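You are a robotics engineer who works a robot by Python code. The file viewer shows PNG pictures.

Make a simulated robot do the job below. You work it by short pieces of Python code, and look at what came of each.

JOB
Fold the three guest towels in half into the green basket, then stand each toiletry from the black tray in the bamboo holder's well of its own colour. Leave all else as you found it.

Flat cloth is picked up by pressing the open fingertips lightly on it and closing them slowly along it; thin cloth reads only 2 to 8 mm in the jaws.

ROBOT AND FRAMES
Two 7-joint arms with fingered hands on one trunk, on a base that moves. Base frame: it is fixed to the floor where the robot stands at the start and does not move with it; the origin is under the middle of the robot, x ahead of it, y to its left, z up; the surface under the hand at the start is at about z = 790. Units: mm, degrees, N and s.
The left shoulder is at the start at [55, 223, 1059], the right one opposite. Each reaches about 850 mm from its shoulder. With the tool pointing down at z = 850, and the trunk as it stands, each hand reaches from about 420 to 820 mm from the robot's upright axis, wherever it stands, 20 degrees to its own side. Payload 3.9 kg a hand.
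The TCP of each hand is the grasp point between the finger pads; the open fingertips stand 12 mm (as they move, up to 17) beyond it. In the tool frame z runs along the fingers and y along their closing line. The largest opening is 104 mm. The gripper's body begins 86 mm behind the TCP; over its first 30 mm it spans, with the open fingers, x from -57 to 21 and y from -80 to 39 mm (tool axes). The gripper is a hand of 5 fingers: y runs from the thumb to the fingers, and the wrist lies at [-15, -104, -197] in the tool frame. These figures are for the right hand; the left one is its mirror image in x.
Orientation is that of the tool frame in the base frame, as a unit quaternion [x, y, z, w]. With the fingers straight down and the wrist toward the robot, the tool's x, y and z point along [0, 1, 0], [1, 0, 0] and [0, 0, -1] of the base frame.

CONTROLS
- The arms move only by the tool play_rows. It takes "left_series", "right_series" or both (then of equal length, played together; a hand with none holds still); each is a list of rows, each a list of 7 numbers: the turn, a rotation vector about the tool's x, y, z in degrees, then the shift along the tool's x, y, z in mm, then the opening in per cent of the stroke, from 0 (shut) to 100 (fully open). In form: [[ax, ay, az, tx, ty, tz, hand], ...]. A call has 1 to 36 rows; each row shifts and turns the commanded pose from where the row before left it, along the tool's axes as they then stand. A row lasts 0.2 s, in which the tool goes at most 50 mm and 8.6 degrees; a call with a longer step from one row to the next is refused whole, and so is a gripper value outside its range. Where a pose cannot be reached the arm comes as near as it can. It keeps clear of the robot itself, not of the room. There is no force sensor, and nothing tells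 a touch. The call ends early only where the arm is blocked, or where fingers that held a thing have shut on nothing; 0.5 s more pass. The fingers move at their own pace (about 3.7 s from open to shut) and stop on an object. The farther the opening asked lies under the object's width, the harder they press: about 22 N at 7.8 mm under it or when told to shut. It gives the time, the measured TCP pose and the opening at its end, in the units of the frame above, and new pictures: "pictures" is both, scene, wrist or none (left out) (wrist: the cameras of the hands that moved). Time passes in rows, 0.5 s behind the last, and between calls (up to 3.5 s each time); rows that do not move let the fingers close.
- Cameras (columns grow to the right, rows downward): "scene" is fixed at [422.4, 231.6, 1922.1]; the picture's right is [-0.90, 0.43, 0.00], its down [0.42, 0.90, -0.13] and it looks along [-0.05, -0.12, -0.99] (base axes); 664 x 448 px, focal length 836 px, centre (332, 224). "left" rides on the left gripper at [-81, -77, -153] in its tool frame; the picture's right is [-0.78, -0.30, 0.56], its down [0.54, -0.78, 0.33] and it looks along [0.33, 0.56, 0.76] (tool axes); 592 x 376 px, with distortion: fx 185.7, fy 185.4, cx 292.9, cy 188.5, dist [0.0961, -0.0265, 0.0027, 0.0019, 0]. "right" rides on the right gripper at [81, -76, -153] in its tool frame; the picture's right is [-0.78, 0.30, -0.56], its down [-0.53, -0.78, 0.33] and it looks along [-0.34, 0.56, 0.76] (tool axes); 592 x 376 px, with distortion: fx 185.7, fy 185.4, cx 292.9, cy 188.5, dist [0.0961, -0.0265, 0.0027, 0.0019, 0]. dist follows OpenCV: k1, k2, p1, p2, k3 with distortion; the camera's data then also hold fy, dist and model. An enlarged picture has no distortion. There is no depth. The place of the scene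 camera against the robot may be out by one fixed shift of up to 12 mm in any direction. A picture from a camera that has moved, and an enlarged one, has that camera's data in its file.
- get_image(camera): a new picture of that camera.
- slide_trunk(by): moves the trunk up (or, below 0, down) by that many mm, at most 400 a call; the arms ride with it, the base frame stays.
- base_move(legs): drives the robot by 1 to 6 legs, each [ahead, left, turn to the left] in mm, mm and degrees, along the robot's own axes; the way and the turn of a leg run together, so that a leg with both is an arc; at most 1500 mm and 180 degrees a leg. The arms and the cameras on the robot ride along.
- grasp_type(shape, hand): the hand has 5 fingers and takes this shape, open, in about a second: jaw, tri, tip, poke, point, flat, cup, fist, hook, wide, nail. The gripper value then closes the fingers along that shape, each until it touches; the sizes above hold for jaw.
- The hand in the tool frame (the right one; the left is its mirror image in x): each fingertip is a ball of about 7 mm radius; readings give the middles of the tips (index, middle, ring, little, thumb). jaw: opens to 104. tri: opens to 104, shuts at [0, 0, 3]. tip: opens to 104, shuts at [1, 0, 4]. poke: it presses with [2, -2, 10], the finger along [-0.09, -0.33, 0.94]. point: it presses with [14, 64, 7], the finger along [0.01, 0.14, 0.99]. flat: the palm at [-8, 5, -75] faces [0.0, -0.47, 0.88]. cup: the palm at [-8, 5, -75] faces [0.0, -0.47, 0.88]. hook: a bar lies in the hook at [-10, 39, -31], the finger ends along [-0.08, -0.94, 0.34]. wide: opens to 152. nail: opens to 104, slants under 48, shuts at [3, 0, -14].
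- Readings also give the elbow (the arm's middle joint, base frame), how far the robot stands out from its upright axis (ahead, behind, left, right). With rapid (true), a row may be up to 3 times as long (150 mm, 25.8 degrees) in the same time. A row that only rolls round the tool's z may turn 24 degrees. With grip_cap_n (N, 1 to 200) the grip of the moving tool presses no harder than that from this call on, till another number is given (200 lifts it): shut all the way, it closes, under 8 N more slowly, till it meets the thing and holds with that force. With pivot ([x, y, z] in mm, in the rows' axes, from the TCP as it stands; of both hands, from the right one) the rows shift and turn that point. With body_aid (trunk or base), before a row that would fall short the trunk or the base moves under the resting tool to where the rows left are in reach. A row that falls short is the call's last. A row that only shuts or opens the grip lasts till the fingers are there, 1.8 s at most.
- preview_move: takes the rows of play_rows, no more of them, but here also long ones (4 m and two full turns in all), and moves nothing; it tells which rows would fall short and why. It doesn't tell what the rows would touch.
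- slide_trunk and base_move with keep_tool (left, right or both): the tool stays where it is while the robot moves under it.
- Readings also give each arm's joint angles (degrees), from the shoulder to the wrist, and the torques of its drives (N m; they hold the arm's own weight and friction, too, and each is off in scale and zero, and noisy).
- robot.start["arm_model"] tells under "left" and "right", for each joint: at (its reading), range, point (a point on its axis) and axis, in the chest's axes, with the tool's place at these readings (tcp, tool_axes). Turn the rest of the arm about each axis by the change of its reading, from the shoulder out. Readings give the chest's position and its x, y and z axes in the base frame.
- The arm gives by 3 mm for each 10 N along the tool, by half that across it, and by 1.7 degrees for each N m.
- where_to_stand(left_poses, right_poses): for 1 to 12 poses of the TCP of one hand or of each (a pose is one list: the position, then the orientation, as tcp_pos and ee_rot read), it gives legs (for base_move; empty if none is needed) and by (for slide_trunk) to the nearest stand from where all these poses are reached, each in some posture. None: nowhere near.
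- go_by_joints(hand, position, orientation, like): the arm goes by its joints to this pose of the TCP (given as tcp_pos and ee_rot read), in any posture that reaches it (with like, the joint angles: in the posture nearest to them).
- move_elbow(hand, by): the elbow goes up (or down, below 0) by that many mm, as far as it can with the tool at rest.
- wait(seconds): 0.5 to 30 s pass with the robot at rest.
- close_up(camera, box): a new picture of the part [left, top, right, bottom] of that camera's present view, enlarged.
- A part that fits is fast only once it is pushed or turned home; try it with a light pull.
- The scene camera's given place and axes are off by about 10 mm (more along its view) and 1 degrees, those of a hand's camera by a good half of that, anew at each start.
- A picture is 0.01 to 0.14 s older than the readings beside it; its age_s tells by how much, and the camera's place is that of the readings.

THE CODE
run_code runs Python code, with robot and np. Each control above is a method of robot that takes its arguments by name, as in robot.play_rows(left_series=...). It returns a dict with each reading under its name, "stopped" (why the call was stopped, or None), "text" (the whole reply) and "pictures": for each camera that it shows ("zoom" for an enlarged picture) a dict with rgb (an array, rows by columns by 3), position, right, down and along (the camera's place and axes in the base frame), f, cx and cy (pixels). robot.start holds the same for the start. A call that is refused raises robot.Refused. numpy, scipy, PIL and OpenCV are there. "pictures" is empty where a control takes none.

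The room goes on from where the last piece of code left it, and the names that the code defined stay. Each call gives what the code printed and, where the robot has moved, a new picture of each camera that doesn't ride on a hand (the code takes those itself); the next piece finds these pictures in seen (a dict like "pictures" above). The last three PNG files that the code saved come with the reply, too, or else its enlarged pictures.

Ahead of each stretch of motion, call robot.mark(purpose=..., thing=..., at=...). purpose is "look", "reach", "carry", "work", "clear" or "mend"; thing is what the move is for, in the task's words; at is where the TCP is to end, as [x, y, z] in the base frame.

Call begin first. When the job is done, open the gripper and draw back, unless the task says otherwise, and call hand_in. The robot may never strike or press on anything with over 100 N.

Request:
begin()

```text
The code runs in /workdir/runs/start0.
clock: 0.0
left_tcp_pos: [474.7, 263.7, 984.0]
left_ee_rot: [0.706, 0.708, -0.001, 0.0]
left_finger_gap: 103.7
left_shape: jaw
left_fingertips: [[-5.4, 57.8, 3.0], [9.9, 59.1, 3.7], [27.8, 59.8, -0.7], [43.3, 56.5, -18.9], [0.1, -58.8, 2.3]]
left_joint angles: [86.0, 60.4, -48.4, 121.8, 68.8, -98.1, 51.4]
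left_joint torques: [12.08, 2.75, 6.7, -0.07, -0.7, 0.4, -0.06]
left_elbow: [228.0, 500.0, 1033.0]
right_tcp_pos: [434.3, -45.9, 922.5]
right_ee_rot: [0.707, 0.707, -0.001, -0.001]
right_finger_gap: 103.7
right_shape: jaw
right_fingertips: [[6.5, 57.6, 3.3], [-10.8, 58.9, 3.9], [-27.9, 58.9, -0.6], [-42.6, 57.4, -19.1], [0.3, -58.6, 1.9]]
right_joint angles: [106.1, 28.8, -84.3, 125.8, -116.6, 97.6, -86.1]
right_joint torques: [13.27, 0.12, 6.3, -1.01, -0.77, 0.14, -0.05]
right_elbow: [349.0, -363.0, 1098.0]
trunk travel left (down, up): [-182.0, 209.0]
robot x, y, heading: [2.2, -1.8, -0.2]
stands out: [550.0, 420.0, 580.0, 420.0]
chest position: [17.0, 1.1, 1064.7]
chest axes: [[0.9875, -0.0001, -0.1573], [0.0, 1.0, -0.001], [0.1573, 0.001, 0.9875]]
at 0 s; pictures: scene
```

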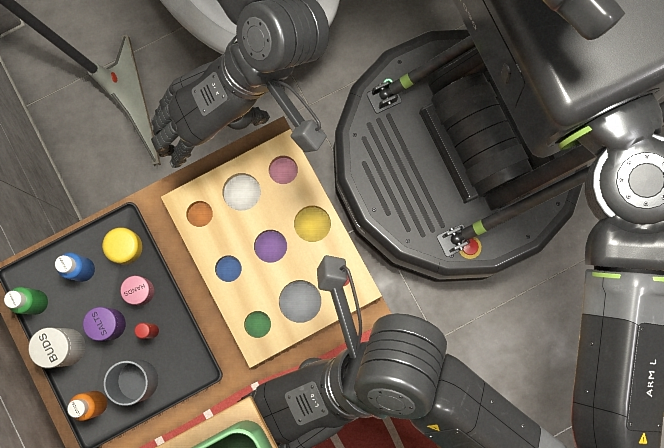

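```python
from PIL import Image
import json
print({k:(v if k not in('pictures','text','arm_model') else None) for k,v in robot.start.items()})
print(robot.start['arm_model'])
P={}
for c in ['scene','left','right']:
    r=robot.get_image(camera=c)
    p=r['pictures'][c]; P[c]=p
    print(c,{k:v for k,v in p.items() if k!='rgb'})
    im=Image.fromarray(p['rgb']); im=im.resize((im.width*2,im.height*2),Image.LANCZOS); im.save(f'{c}.png')
```

```text
{'stopped': None, 'text': None, 'clock': 0.0, 'left_tcp_pos': [474.7, 263.7, 984.0], 'left_ee_rot': [0.706, 0.708, -0.001, 0.0], 'left_finger_gap': 103.7, 'left_shape': 'jaw', 'left_fingertips': [[-5.4, 57.8, 3.0], [9.9, 59.1, 3.7], [27.8, 59.8, -0.7], [43.3, 56.5, -18.9], [0.1, -58.8, 2.3]], 'left_joint angles': [86.0, 60.4, -48.4, 121.8, 68.8, -98.1, 51.4], 'left_joint torques': [12.08, 2.75, 6.7, -0.07, -0.7, 0.4, -0.06], 'left_elbow': [228.0, 500.0, 1033.0], 'right_tcp_pos': [434.3, -45.9, 922.5], 'right_ee_rot': [0.707, 0.707, -0.001, -0.001], 'right_finger_gap': 103.7, 'right_shape': 'jaw', 'right_fingertips': [[6.5, 57.6, 3.3], [-10.8, 58.9, 3.9], [-27.9, 58.9, -0.6], [-42.6, 57.4, -19.1], [0.3, -58.6, 1.9]], 'right_joint angles': [106.1, 28.8, -84.3, 125.8, -116.6, 97.6, -86.1], 'right_joint torques': [13.27, 0.12, 6.3, -1.01, -0.77, 0.14, -0.05], 'right_elbow': [349.0, -363.0, 1098.0], 'trunk travel left (down, up)': [-182.0, 209.0], 'robot x, y, heading': [2.2, -1.8, -0.2], 'stands out': [550.0, 420.0, 580.0, 420.0], 'chest position': [17.0, 1.1, 1064.7], 'chest axes': [[0.9875, -0.0001, -0.1573], [0.0, 1.0, -0.001], [0.1573, 0.001, 0.9875]], 'pictures': None, 'arm_model': None}
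{'left': {'at': [86.05, 60.38, -48.41, 121.83, 68.81, -98.07, 51.37], 'range': [[-66.0, 170.0], [-23.0, 147.0], [-147.0, 147.0], [2.0, 144.0], [-164.0, 164.0], [-115.0, 115.0], [-172.0, 172.0]], 'point': [[38.1, 152.5, 0.6], [38.1, 222.0, 0.6], [86.5, 307.4, -2.5], [213.4, 499.4, 2.4], [261.0, 435.5, 60.9], [328.6, 276.5, 172.4], [368.2, 276.5, 134.2]], 'axis': [[0.0002, -1.0, -0.001], [0.0672, -0.001, 0.9977], [-0.493, -0.8694, 0.0323], [0.5255, -0.3272, -0.7853], [-0.329, 0.7731, -0.5423], [-0.5415, -0.6249, -0.5623], [-0.7198, -0.0009, 0.6942]], 'slides': [False, False, False, False, False, False, False], 'tcp': [462.8, 261.7, -6.0], 'tool_axes': [[-0.0012, 1.0, 0.0001], [0.9876, 0.0012, 0.1571], [0.1571, 0.0002, -0.9876]]}, 'right': {'at': [106.07, 28.77, -84.29, 125.76, -116.57, 97.57, -86.09], 'range': [[-66.0, 170.0], [-23.0, 147.0], [-147.0, 147.0], [2.0, 144.0], [-164.0, 164.0], [-115.0, 115.0], [-172.0, 172.0]], 'point': [[38.1, -154.6, 0.3], [38.1, -224.1, 0.2], [120.9, -271.4, 24.1], [322.6, -364.4, 84.6], [327.6, -266.3, 95.5], [298.6, -62.9, 104.6], [338.2, -62.9, 66.4]], 'axis': [[0.0002, -1.0, -0.001], [0.2785, 0.001, -0.9604], [0.842, -0.4814, 0.2437], [-0.3231, -0.0881, 0.9423], [-0.1413, 0.989, 0.044], [-0.6924, -0.0669, -0.7184], [0.72, 0.0006, -0.694]], 'slides': [False, False, False, False, False, False, False], 'tcp': [432.8, -47.8, -73.8], 'tool_axes': [[0.0004, 1.0, 0.0013], [0.9875, -0.0006, 0.1574], [0.1574, 0.0012, -0.9875]]}}
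scene {'position': array([ 422.4,  231.6, 1922.1]), 'right': array([-0.9046,  0.4263,  0.    ]), 'down': array([ 0.4227,  0.8971, -0.1286]), 'along': array([-0.0548, -0.1164, -0.9917]), 'f': 836.0, 'cx': 332.0, 'cy': 224.0, 'age_s': 0.102}
left {'position': array([ 399.4,  182.4, 1137.3]), 'right': array([-0.295 , -0.7786, -0.5539]), 'down': array([-0.7791,  0.5316, -0.3323]), 'along': array([ 0.5532,  0.3335, -0.7634]), 'f': 185.7, 'cx': 292.9, 'cy': 188.5, 'fy': 185.4, 'dist': array([ 0.0961, -0.0265,  0.0027,  0.0019,  0.    ]), 'model': 'radial', 'age_s': 0.106}
right {'position': array([ 358. ,   36.4, 1074.4]), 'right': array([ 0.2975, -0.7747,  0.5578]), 'down': array([-0.7768, -0.5361, -0.3303]), 'along': array([ 0.555 , -0.3351, -0.7614]), 'f': 185.7, 'cx': 292.9, 'cy': 188.5, 'fy': 185.4, 'dist': array([ 0.0961, -0.0265,  0.0027,  0.0019,  0.    ]), 'model': 'radial', 'age_s': 0.086}
at 0 s; pictures: scene.png, left.png, right.png
```

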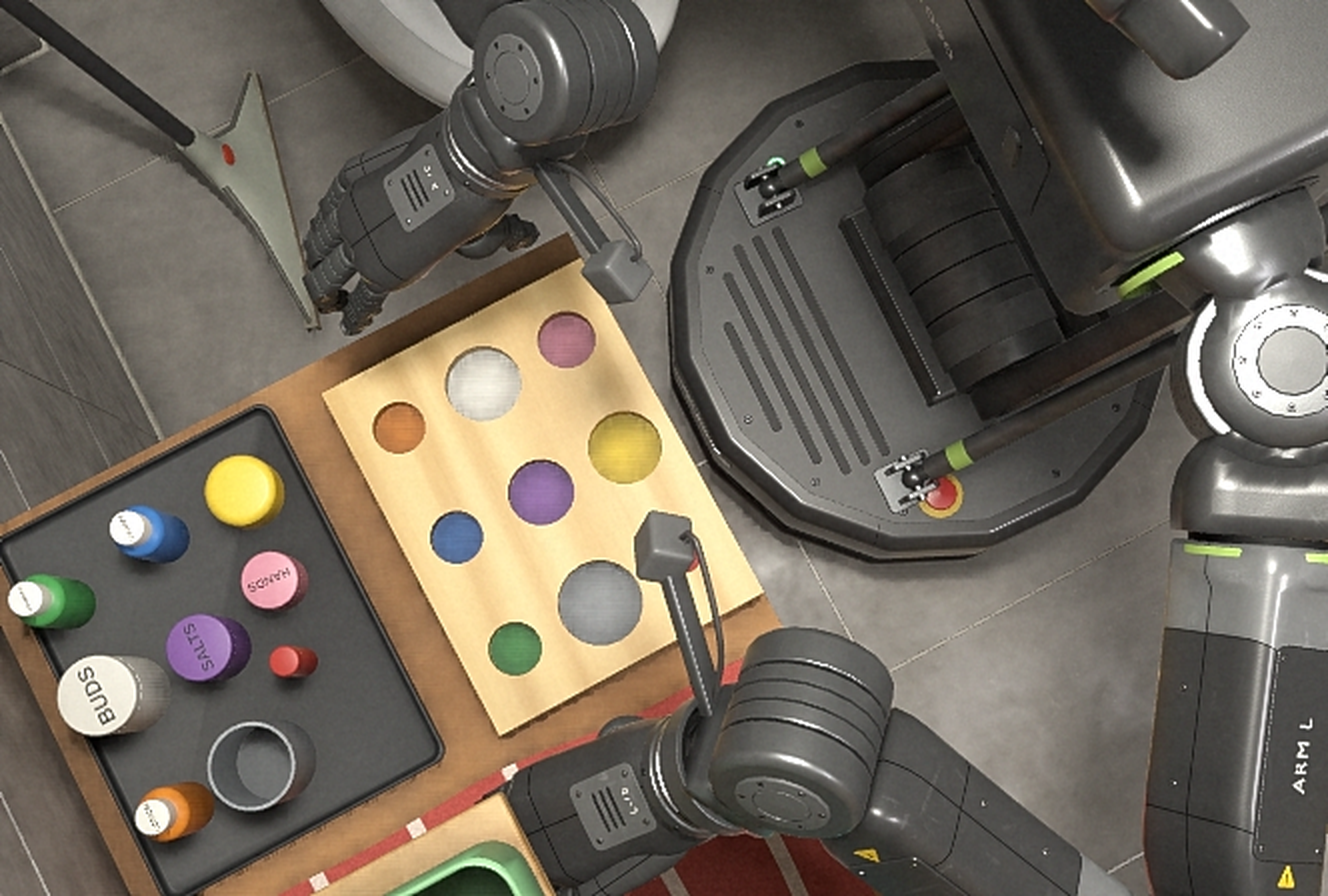

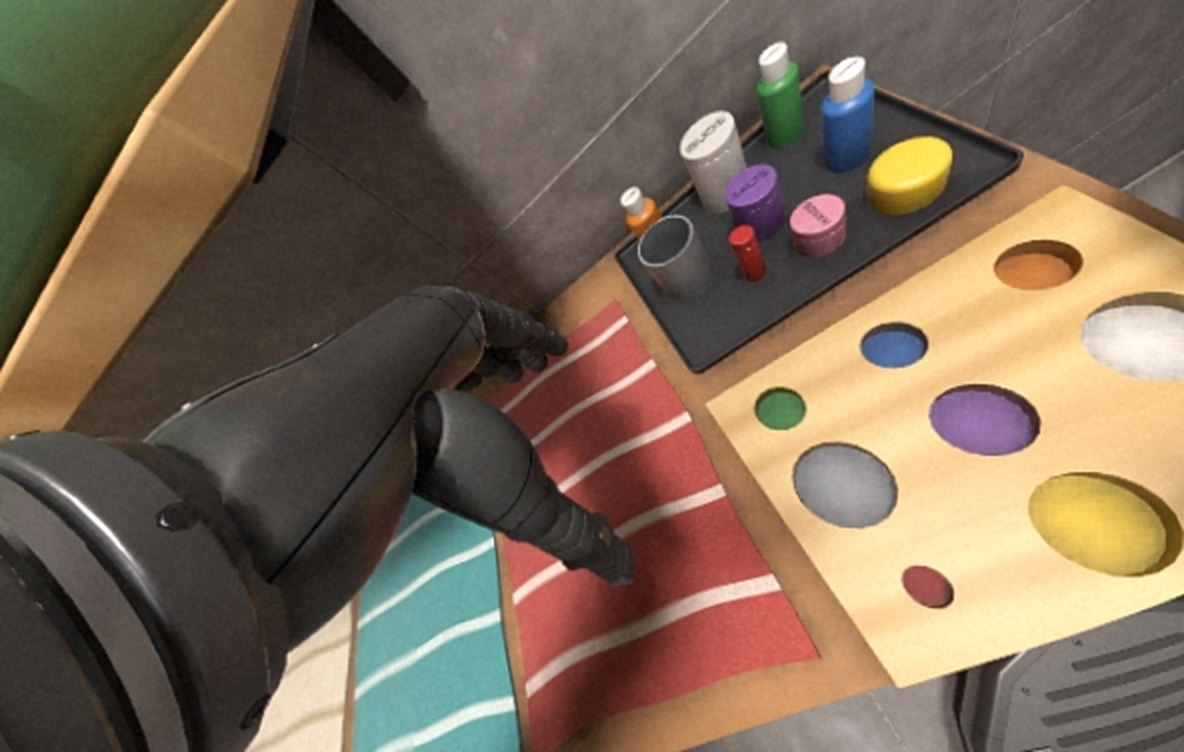

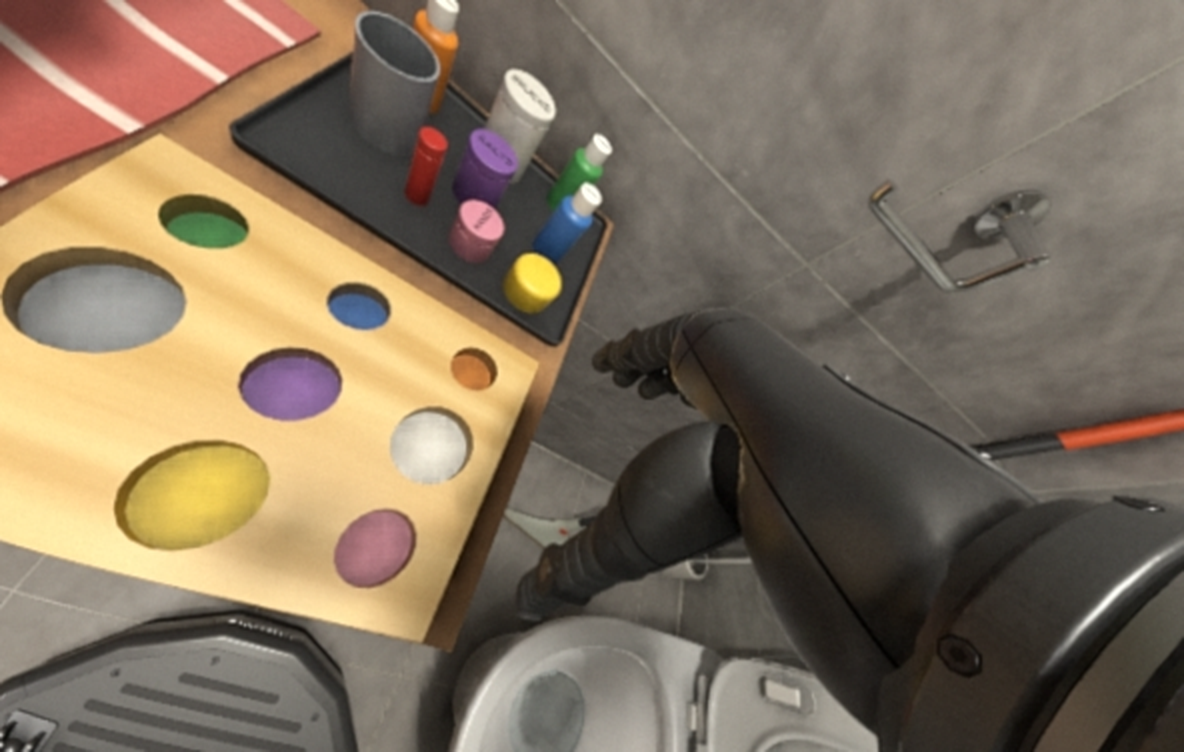

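```python
import cv2
from scipy.spatial.transform import Rotation as Rot
def ray(p,u,v):
    fx=p['f']; fy=p.get('fy',fx)
    if 'dist' in p and p['dist'] is not None:
        K=np.array([[fx,0,p['cx']],[0,fy,p['cy']],[0,0,1.]])
        xy=cv2.undistortPointsIter(np.array([[[u,v]]],float),K,np.array(p['dist'],float),None,None,(3,100,1e-9))[0,0]
    else: xy=np.array([(u-p['cx'])/fx,(v-p['cy'])/fy])
    d=xy[0]*np.array(p['right'])+xy[1]*np.array(p['down'])+np.array(p['along'])
    return np.array(p['position'],float),d/np.linalg.norm(d)
def onz(p,u,v,z):
    o,d=ray(p,u,v); return o+d*(z-o[2])/d[2]
def proj(p,X):
    X=np.atleast_2d(np.array(X,float))-p['position']
    x=X@p['right']/(X@p['along']); y=X@p['down']/(X@p['along'])
    if 'dist' in p and p['dist'] is not None:
        k1,k2,p1,p2,k3=p['dist']; r2=x*x+y*y; s=1+k1*r2+k2*r2*r2+k3*r2**3
        x,y=x*s+2*p1*x*y+p2*(r2+2*x*x), y*s+p1*(r2+2*y*y)+2*p2*x*y
    return np.stack([p['f']*x+p['cx'],p.get('fy',p['f'])*y+p['cy']],1)
def tri(*obs):
    A=np.zeros((3,3));b=np.zeros(3);rs=[ray(*o) for o in obs]
    for o,d in rs:
        M=np.eye(3)-np.outer(d,d);A+=M;b+=M@o
    X=np.linalg.solve(A,b)
    return X.round(1),[round(float(np.linalg.norm(np.cross(X-o,d))),1) for o,d in rs]
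def ortho(p,z,x0,x1,y0,y1,s=1.5,name=None,grid=50):
    # top view: up = +x, left = +y
    H=int((x1-x0)*s);W=int((y1-y0)*s)
    xs=x1-(np.arange(H)+.5)/s; ys=y1-(np.arange(W)+.5)/s
    X=np.stack([np.repeat(xs,W),np.tile(ys,H),np.full(H*W,z)],1)
    uv=proj(p,X).reshape(H,W,2).astype(np.float32)
    Xc=X-p['position']; al=Xc@p['along']; 
    rr=np.hypot(Xc@p['right'],Xc@p['down'])/np.maximum(al,1e-6)
    bad=((al<=0)|(rr>1.9)).reshape(H,W); uv[bad]=-10
    im=cv2.remap(np.ascontiguousarray(p['rgb']),uv[...,0],uv[...,1],cv2.INTER_CUBIC)
    if grid:
        ov=im.copy()
        for x in np.arange(np.ceil(x0/grid)*grid,x1,grid):
            r=int((x1-x)*s); cv2.line(ov,(0,r),(W,r),(0,255,255),1); cv2.putText(im,str(int(x)),(2,r-2),0,0.45,(255,255,0),1);cv2.putText(ov,str(int(x)),(2,r-2),0,0.45,(255,255,0),1)
        for y in np.arange(np.ceil(y0/grid)*grid,y1,grid):
            c=int((y1-y)*s); cv2.line(ov,(c,0),(c,H),(0,255,255),1); cv2.putText(im,str(int(y)),(c+2,12),0,0.45,(255,255,0),1);cv2.putText(ov,str(int(y)),(c+2,12),0,0.45,(255,255,0),1)
        im=cv2.addWeighted(im,.65,ov,.35,0)
    if name: Image.fromarray(im).save(name)
    return im
ortho(P['scene'],790,250,950,-150,650,1.4,'o1.png')
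ortho(P['left'],790,250,950,-150,750,1.4,'o2.png')
ortho(P['right'],790,250,950,-150,650,1.4,'o3.png')
S,L,R=P['scene'],P['left'],P['right']
print('holder corner',tri((S,500/2,735/2),(L,707/2,403/2),(R,160/2,134/2)))
print('holder corner',tri((S,323/2,393/2),(L,1061/2,186/2),(R,538/2,364/2)))
print('holder corner',tri((S,763/2,596/2),(L,899/2,687/2)))
print('towel corner',tri((L,617/2,300/2),(R,319/2,35/2)))
print('shelf corner',onz(S,503/2,793/2,1000))
```

```text
holder corner (array([536.3, 227.7, 800.1]), [4.0, 5.6, 9.2])
holder corner (array([552.7, -39.1, 792.8]), [4.8, 7.3, 6.9])
holder corner (array([341.6, 215.7, 817.9]), [4.0, 4.0])
towel corner (array([720.2, 259.9, 782.7]), [7.3, 7.3])
shelf corner [ 530.64059031  256.64682921 1000.        ]
at 0 s; pictures: o1.png, o2.png, o3.png
```

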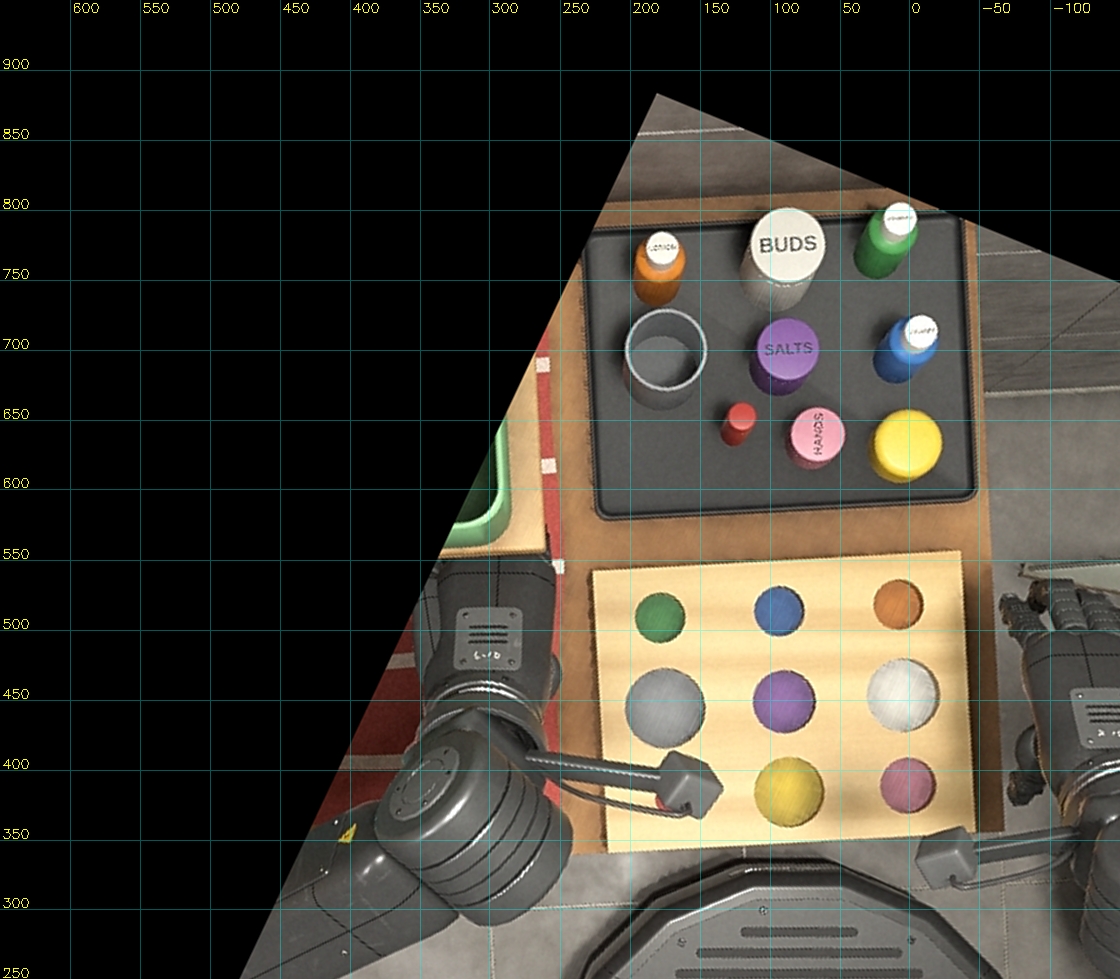

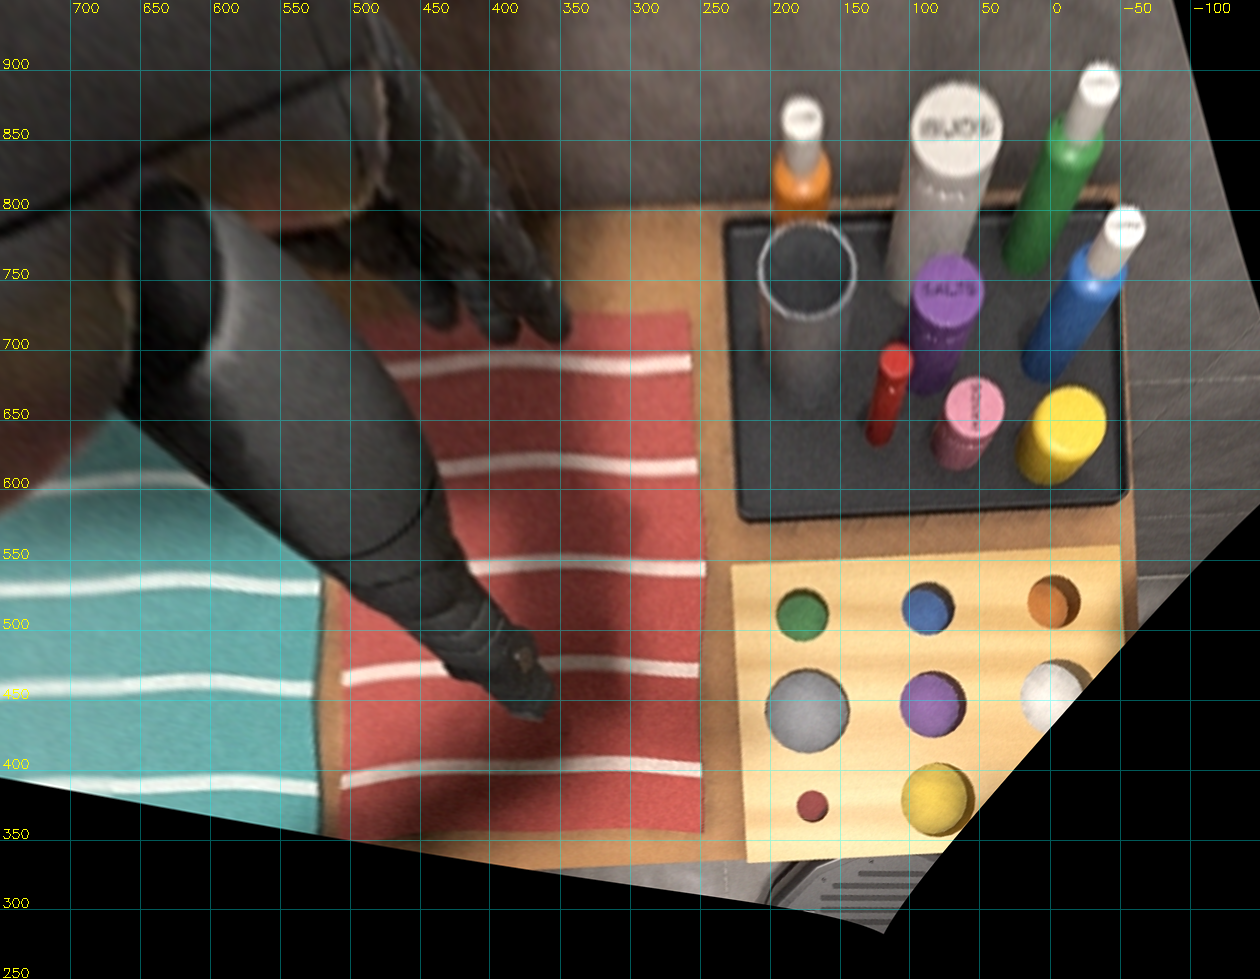

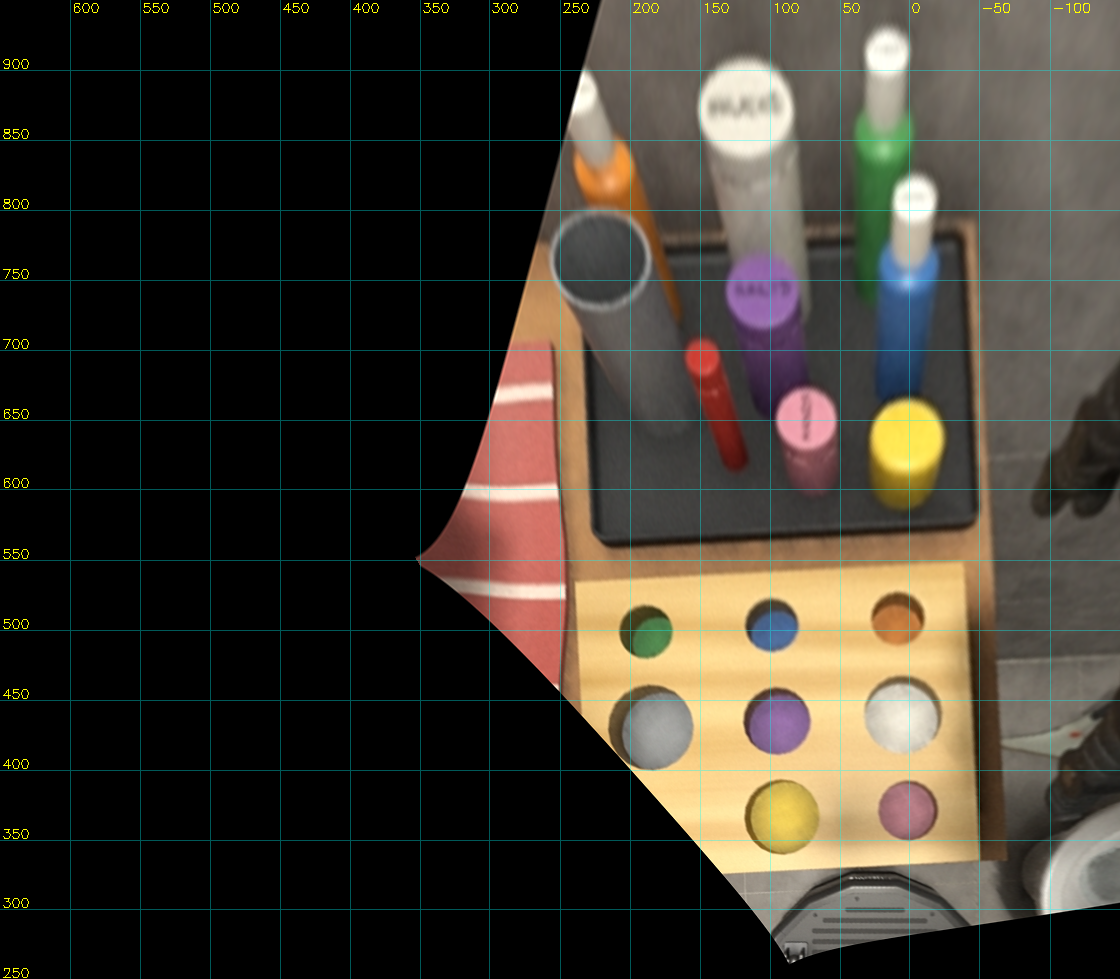

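```python
def virt(p,along,f=400,W=1200,H=900,name=None,up=(0,0,1)):
    a=np.array(along,float);a/=np.linalg.norm(a)
    r=np.cross(a,up);r/=np.linalg.norm(r);d=np.cross(a,r)
    uu,vv=np.meshgrid(np.arange(W),np.arange(H))
    D=((uu-W/2)/f)[...,None]*r+((vv-H/2)/f)[...,None]*d+a
    D=D.reshape(-1,3)
    uv=proj(p,D*100+p['position']).reshape(H,W,2).astype(np.float32)
    al=D@p['along']; rr=np.hypot(D@p['right'],D@p['down'])/np.maximum(al,1e-6)
    uv[((al<=0)|(rr>1.9)).reshape(H,W)]=-10
    im=cv2.remap(np.ascontiguousarray(p['rgb']),uv[...,0],uv[...,1],cv2.INTER_CUBIC)
    if name: Image.fromarray(im).save(name)
    return dict(rgb=im,position=p['position'],right=r,down=d,along=a,f=f,cx=W/2,cy=H/2)
V=virt(L,(1,0.6,-0.3),name='v.png')
z=robot.close_up(camera='scene',box=[130,360,330,448])['pictures']['zoom']; Image.fromarray(z['rgb']).save('z1.png')
print({k:v for k,v in z.items() if k!='rgb'},z['rgb'].shape)
z2=robot.close_up(camera='left',box=[0,0,300,230])['pictures']['zoom']; Image.fromarray(z2['rgb']).save('z2.png')
print({k:v for k,v in z2.items() if k!='rgb'},z2['rgb'].shape)
```

```text
{'position': array([ 422.4,  231.6, 1922.1]), 'right': array([-0.9046,  0.4263,  0.    ]), 'down': array([ 0.4227,  0.8971, -0.1286]), 'along': array([-0.0548, -0.1164, -0.9917]), 'f': 2775.5, 'cx': 670.6, 'cy': -295.7, 'age_s': 0.102} (448, 664, 3)
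{'position': array([ 399.4,  182.4, 1137.3]), 'right': array([-0.295 , -0.7786, -0.5539]), 'down': array([-0.7791,  0.5316, -0.3323]), 'along': array([ 0.5532,  0.3335, -0.7634]), 'f': 298.7, 'cx': 531.9, 'cy': 313.1, 'age_s': 0.106} (380, 592, 3)
at 0 s; pictures: v.png, z1.png, z2.png
```

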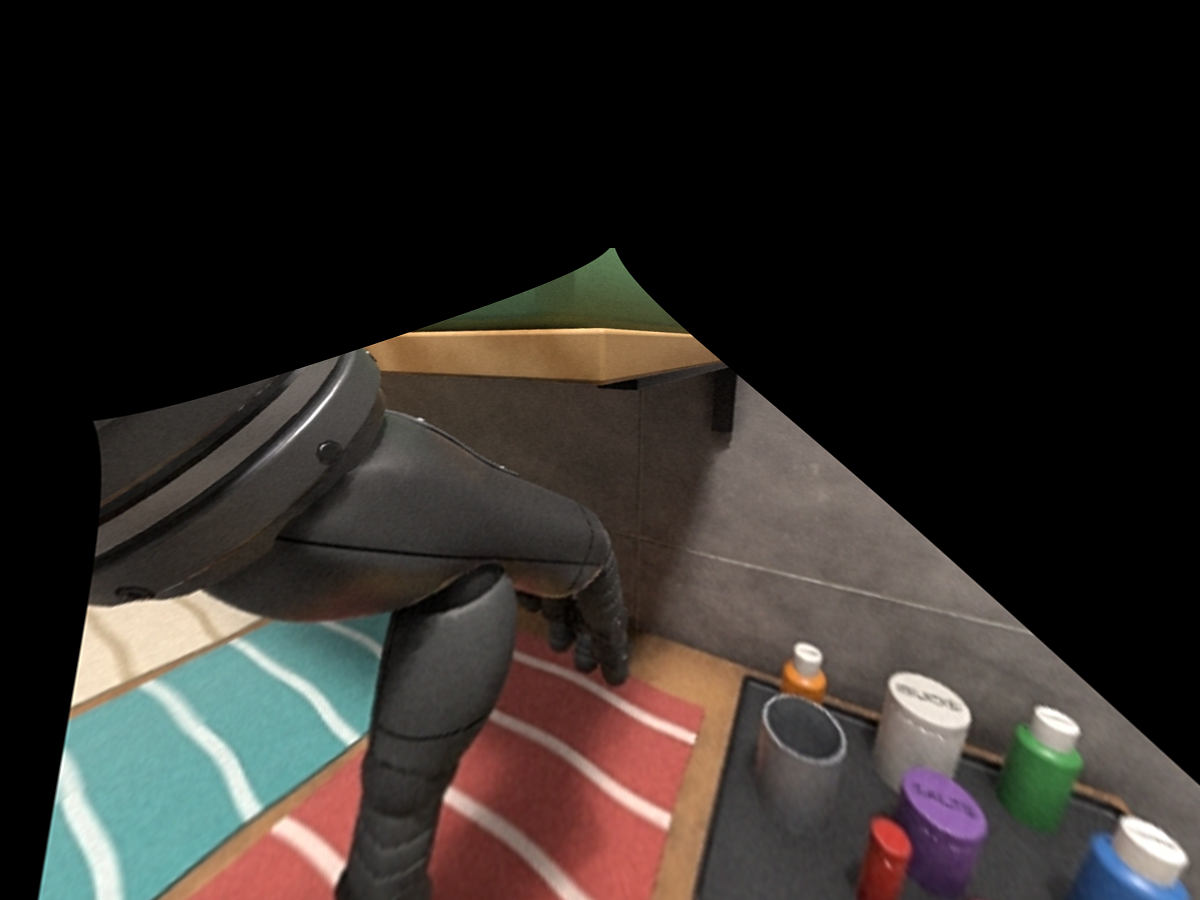

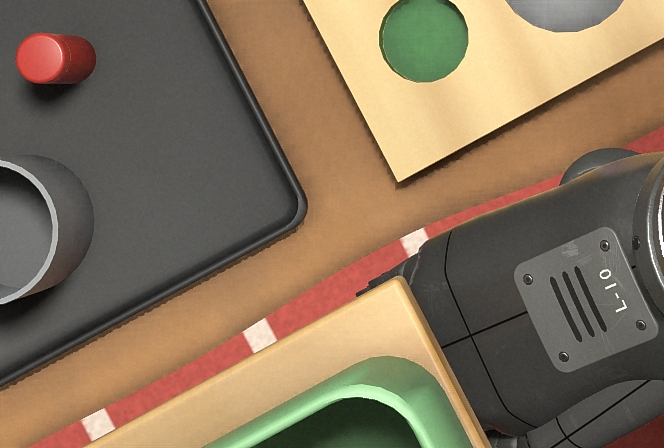

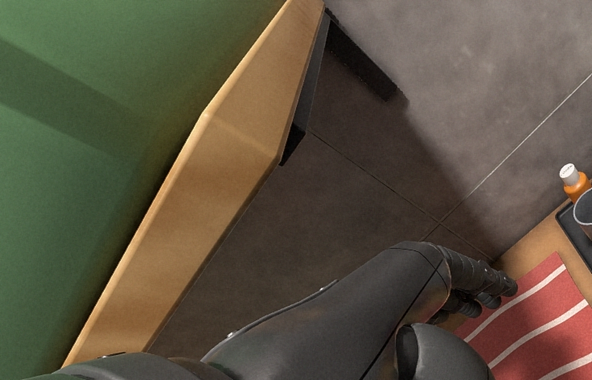

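```python
print('shelf top corner',tri((z,401,277),(z2,205,113)))
o,d=ray(z2,277,160); t=(515-o[0])/d[0]; print('bottom', o+t*d)
for uv in [(205,113),(277,160),(62,365),(145,350),(325,8),(283,165),(312,130),(385,100),(408,103),(330,20)]:
    o,d=ray(z2,*uv); print(uv,d.round(3), (o+d*(515-o[0])/d[0]).round(0),(o+d*(810-o[0])/d[0]).round(0))
for zz in [1135,1200,1250,1300]:
    print(zz,[onz(z,*uv,zz).round(0) for uv in [(401,277),(90,447),(487,447),(385,358),(455,447),(210,447),(355,385)]])
```

```text
shelf top corner (array([ 514.9,  251.8, 1142.7]), [0.8, 0.8])
bottom [ 515.          252.03756221 1125.74267214]
(205, 113) [0.859 0.51  0.04 ] [ 515.  251. 1143.] [ 810.  426. 1157.]
(277, 160) [ 0.853  0.514 -0.085] [ 515.  252. 1126.] [ 810.  430. 1096.]
(62, 365) [0.471 0.882 0.027] [ 515.  399. 1144.] [ 810.  951. 1161.]
(145, 350) [ 0.511  0.858 -0.053] [ 515.  376. 1125.] [ 810.  871. 1095.]
(325, 8) [ 0.978  0.208 -0.025] [ 515.  207. 1134.] [ 810.  270. 1127.]
(283, 165) [ 0.851  0.516 -0.098] [ 515.  252. 1124.] [ 810.  431. 1090.]
(312, 130) [ 0.901  0.419 -0.11 ] [ 515.  236. 1123.] [ 810.  374. 1087.]
(385, 100) [ 0.948  0.255 -0.192] [ 515.  213. 1114.] [ 810.  293. 1054.]
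(408, 103) [ 0.948  0.219 -0.232] [ 515.  209. 1109.] [ 810.  277. 1037.]
(330, 20) [ 0.975  0.217 -0.04 ] [ 515.  208. 1133.] [ 810.  274. 1120.]
1135 [array([ 515.,  253., 1135.]), array([ 612.,  258., 1135.]), array([ 513.,  305., 1135.]), array([ 529.,  271., 1135.]), array([ 521.,  301., 1135.]), array([ 582.,  272., 1135.]), array([ 539.,  274., 1135.])]
1200 [array([ 508.,  251., 1200.]), array([ 597.,  256., 1200.]), array([ 506.,  299., 1200.]), array([ 520.,  268., 1200.]), array([ 513.,  295., 1200.]), array([ 569.,  269., 1200.]), array([ 529.,  271., 1200.])]
1250 [array([ 502.,  250., 1250.]), array([ 585.,  254., 1250.]), array([ 500.,  294., 1250.]), array([ 513.,  265., 1250.]), array([ 507.,  291., 1250.]), array([ 559.,  266., 1250.]), array([ 522.,  268., 1250.])]
1300 [array([ 496.,  248., 1300.]), array([ 572.,  253., 1300.]), array([ 494.,  289., 1300.]), array([ 506.,  263., 1300.]), array([ 500.,  286., 1300.]), array([ 549.,  264., 1300.]), array([ 515.,  265., 1300.])]
at 0 s; pictures: none, as the robot has not moved
```

```python
R0=np.array([[0,1,0],[1,0,0],[0,0,-1.]]).T
def Rz(a): return Rot.from_euler('z',a,degrees=True).as_matrix()
def Ry(a): return Rot.from_euler('y',a,degrees=True).as_matrix()
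def Rx(a): return Rot.from_euler('x',a,degrees=True).as_matrix()
def ori(yaw=0,pitch=0,roll=0):
    # pitch>0: fingers swing forward; roll about the forward axis
    return Rz(yaw)@Rx(roll)@Ry(-pitch)@R0
def q2R(q): return Rot.from_quat(q).as_matrix()
st=robot.start
CAMT={}
for h,p in (('left',L),('right',R)):
    Rt=q2R(st[h+'_ee_rot']);t=np.array(st[h+'_tcp_pos'])
    CAMT[h]=dict(pos=Rt.T@(p['position']-t),right=Rt.T@p['right'],down=Rt.T@p['down'],along=Rt.T@p['along'])
print(CAMT)
def camat(h,t,Rt):
    p=dict(L if h=='left' else R);c=CAMT[h]
    p['position']=np.array(t)+Rt@c['pos']
    for k in('right','down','along'):p[k]=Rt@c[k]
    return p
MASKL=np.array([(0,215),(70,218),(150,170),(215,142),(285,165),(250,200),(318,275),(312,292),(205,245),(145,320),(125,376),(0,376)])
MASKR=np.array([(296,175),(350,153),(520,245),(592,240),(592,376),(440,376),(370,262),(262,312),(258,290),(320,222),(360,210)])
def sketch(p,h):
    im=np.full((376,592,3),255,np.uint8)
    def line(a,b,c):
        X=np.linspace(a,b,60);Xc=X-p['position'];al=Xc@p['along']
        ok=(al>0)&(np.hypot(Xc@p['right'],Xc@p['down'])/np.maximum(al,1e-6)<1.9)
        for u in proj(p,X)[ok]: cv2.circle(im,(int(u[0]),int(u[1])),1,c,-1)
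    def rect(x0,x1,y0,y1,z,c):
        Q=[(x0,y0,z),(x1,y0,z),(x1,y1,z),(x0,y1,z)]
        for i in range(4):line(Q[i],Q[(i+1)%4],c)
    cv2.fillPoly(im,[MASKL if h=='left' else MASKR],(180,180,180))
    rect(355,725,250,505,785,(255,0,0));rect(350,720,525,780,785,(0,200,200));rect(345,715,800,1060,785,(200,200,0))
    rect(515,800,265,650,1230,(0,160,0));rect(515,810,252,680,1143,(150,90,0))
    rect(-350,310,400,1400,0,(0,0,255))
    return im
ims=[]
cands=[((400,500,1330),ori(45,0)),((380,520,1350),ori(70,0)),((350,550,1350),ori(90,10)),((400,600,1350),ori(60,10)),((400,450,1350),ori(60,20,20)),((380,400,1350),ori(45,0,30))]
for t,Rt in cands: ims.append(sketch(camat('left',t,Rt),'left'))
Image.fromarray(np.vstack([np.hstack(ims[i:i+2]) for i in(0,2,4)])).save('c.png')
```

```text
{'left': {'pos': array([ -81.30303031,  -75.74666495, -153.07818268]), 'right': array([-0.77697896, -0.29641573,  0.55541838]), 'down': array([ 0.53427142, -0.77712214,  0.33264678]), 'along': array([0.3330111 , 0.55522162, 0.76214474])}, 'right': {'pos': array([  82.3       ,  -76.72939682, -151.68355107]), 'right': array([-0.7747    ,  0.29592088, -0.55863935]), 'down': array([-0.5361    , -0.77586252,  0.33249613]), 'along': array([-0.3351    ,  0.55715166,  0.75982694])}}
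at 0 s; pictures: c.png
```

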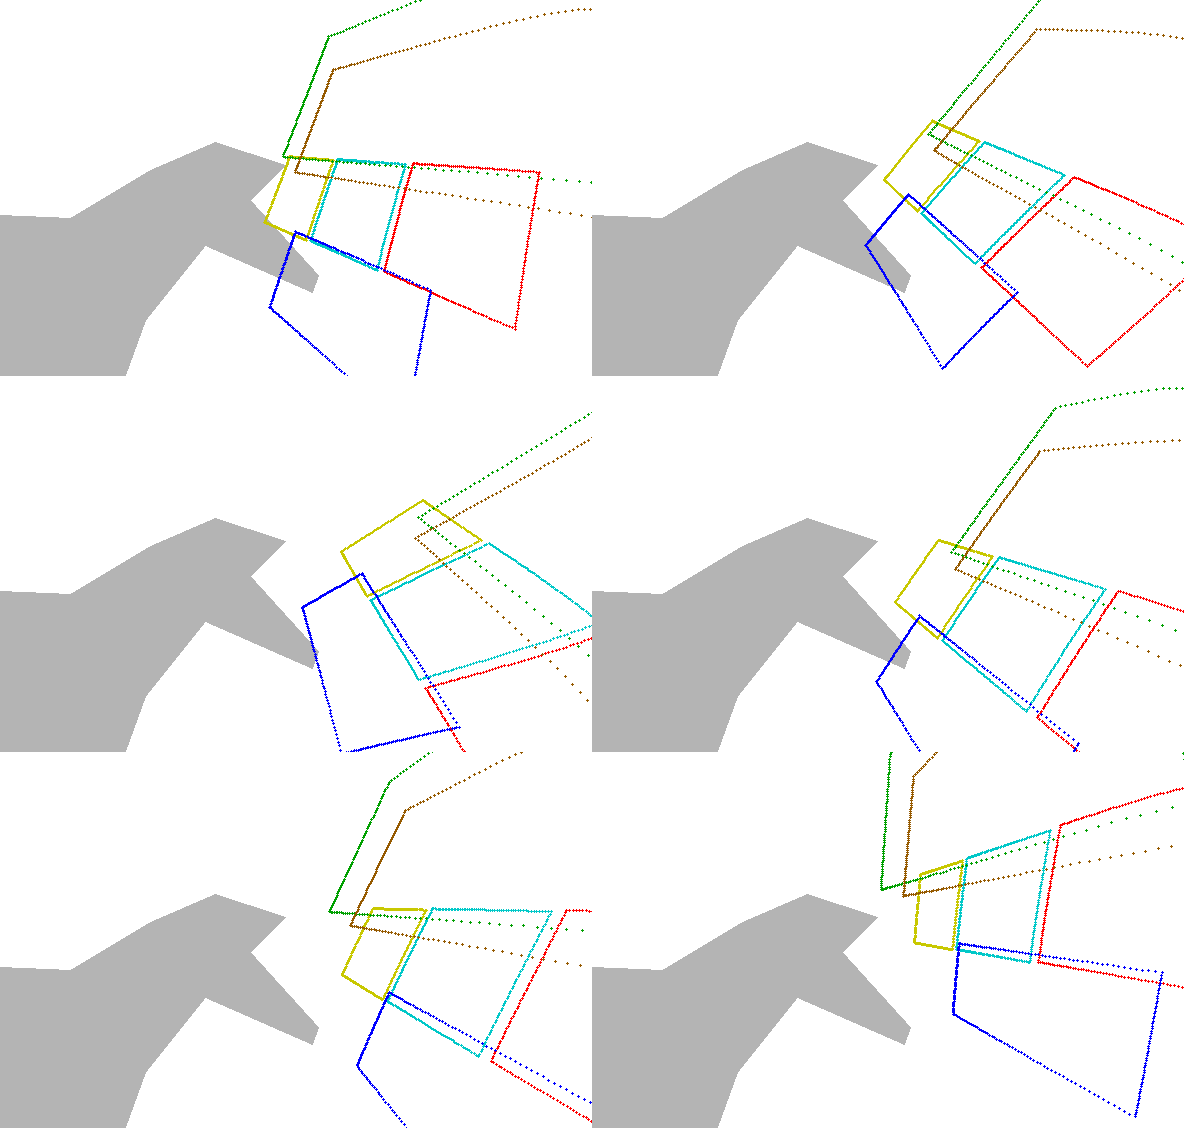

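```python
from scipy.spatial.transform import Slerp, RotationSpline
from scipy.interpolate import PchipInterpolator
ST=dict(robot.start)
CMD={h:[np.array(ST[h+'_tcp_pos'],float),q2R(ST[h+'_ee_rot']),100.] for h in('left','right')}
def upd(r,show=True):
    for k,v in r.items():
        if k not in('pictures','text'): ST[k]=v
    if show:
        print('t',r.get('clock'),'stopped',r.get('stopped'))
        for h in('left','right'):
            if h+'_tcp_pos' in r:
                e=np.array(r[h+'_tcp_pos'])-CMD[h][0]; a=Rot.from_matrix(q2R(r[h+'_ee_rot'])@CMD[h][1].T).as_rotvec(degrees=True)
                print(h,r[h+'_tcp_pos'],'err',e.round(1),a.round(1),'gap',r[h+'_finger_gap'],'J',r[h+'_joint angles'],'elb',r[h+'_elbow'])
        print('base',ST['robot x, y, heading'],'trunk',ST['trunk travel left (down, up)'],'chest',ST['chest position'])
def sync(hs=('left','right')):
    for h in hs: CMD[h][0]=np.array(ST[h+'_tcp_pos'],float);CMD[h][1]=q2R(ST[h+'_ee_rot'])
def path(h,wps,start=None):
    # wps: (pos,R,grip,nrows); smooth through them
    s=start or CMD[h]
    ps=[s[0]];Rs=[s[1]];gs=[s[2]];ts=[0]
    for p,Rm,g,n in wps:
        ps.append(np.array(p,float) if p is not None else ps[-1]);Rs.append(Rm if Rm is not None else Rs[-1]);gs.append(g if g is not None else gs[-1]);ts.append(ts[-1]+n)
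    T=np.arange(1,ts[-1]+1)
    Pp=PchipInterpolator(ts,np.array(ps))(T)
    rv=np.array([Rot.from_matrix(Rm@Rs[0].T).as_rotvec() for Rm in Rs])
    RV=PchipInterpolator(ts,rv)(T)
    G=np.interp(T,ts,gs)
    return [(Pp[i],Rot.from_rotvec(RV[i]).as_matrix()@Rs[0],float(G[i])) for i in range(len(T))]
def rows(h,poses,start=None):
    p,Rm,_=start or CMD[h];out=[]
    for p2,R2,g in poses:
        out.append([*map(float,Rot.from_matrix(Rm.T@R2).as_rotvec(degrees=True)),*map(float,Rm.T@(p2-p)),float(np.clip(g,0,100))]);p,Rm=p2,R2
    return out
def mk(left,right):
    kw={}
    for h,ps in(('left',left),('right',right)):
        if ps:
            rr=rows(h,ps);a=np.array(rr);kw[h+'_series']=rr
            mt,mr=np.linalg.norm(a[:,3:6],axis=1).max(),np.linalg.norm(a[:,:3],axis=1).max()
            if mt>50 or mr>8.6: print('LONG',h,mt,mr)
    return kw
def prev(left=None,right=None,**k):
    r=robot.preview_move(**mk(left,right),**k);print(r['text']);return r
def play(left=None,right=None,**k):
    r=robot.play_rows(**mk(left,right),**k)
    for h,ps in(('left',left),('right',right)):
        if ps: CMD[h]=[ps[-1][0].copy(),ps[-1][1].copy(),ps[-1][2]]
    upd(r)
    if r['stopped']: print(r['text'])
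    return r
def pic(c,name=None,s=2):
    p=robot.get_image(camera=c)['pictures'][c]
    if name:
        im=Image.fromarray(p['rgb']); im.resize((im.width*s,im.height*s),Image.LANCZOS).save(name)
    return p
pl=path('left',[((410,320,1050),ori(10,5),100,4),((390,480,1360),ori(40,25),100,10)])
prev(left=pl)
Image.fromarray(sketch(camat('left',*pl[-1][:2]),'left')).save('c.png')
```

```text
every row is in reach
left fingertips at the last pose, as now bent (base frame): [[434.0, 509.0, 1383.0], [424.0, 523.0, 1383.0], [413.0, 535.0, 1387.0], [395.0, 540.0, 1403.0], [349.0, 445.0, 1335.0]]
at 0 s; pictures: scene, c.png
```

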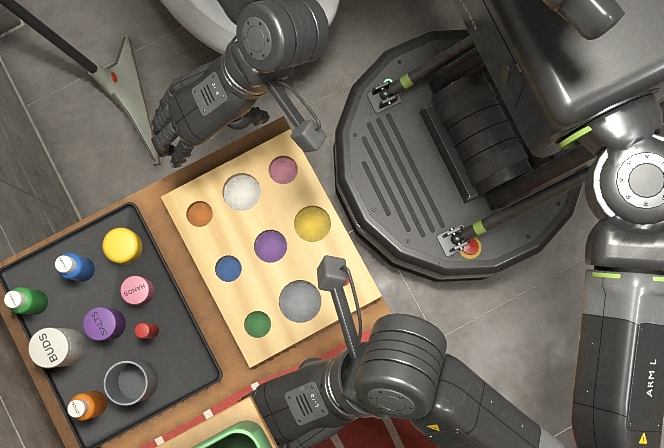

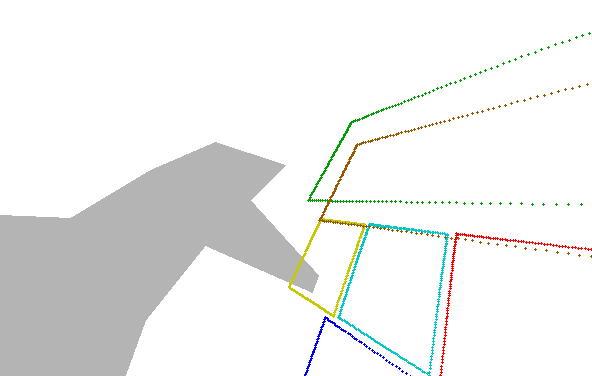

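```python
pl=path('left',[((415,310,1020),ori(8,0),100,3),((395,490,1360),ori(35,10),100,11)])
r=robot.preview_move(**mk(pl,None));print(r['text'])
if 'every row is in reach' in r['text']:
    robot.mark(purpose='look',thing='green basket and towels',at=[395,490,1360])
    play(left=pl)
    L1=pic('left','left.png');S1=pic('scene')
    ortho(L1,785,100,950,100,1300,1.1,'o1.png')
    ortho(L1,1143,400,950,100,900,1.4,'o2.png')
```

```text
every row is in reach
left fingertips at the last pose, as now bent (base frame): [[445.0, 517.0, 1368.0], [436.0, 532.0, 1368.0], [427.0, 546.0, 1372.0], [413.0, 554.0, 1390.0], [347.0, 456.0, 1349.0]]
t 4.2 stopped None
left [394.9, 487.5, 1361.6] err [-0.1 -2.5  1.6] [-0.1  0.1 -0.2] gap 103.7 J [168.0, 49.6, -96.4, 61.1, 72.1, -114.5, 27.0] elb [138.0, 460.0, 1270.0]
right [434.2, -45.7, 922.5] err [-0.1  0.2  0. ] [-0.1  0.1  0. ] gap 103.7 J [106.4, 28.8, -84.6, 125.6, -116.3, 97.3, -86.1] elb [349.0, -363.0, 1099.0]
base [2.2, -1.8, -0.2] trunk [-182.0, 209.0] chest [16.5, 1.3, 1064.4]
at 4 s; pictures: scene, left.png, o1.png, o2.png
```

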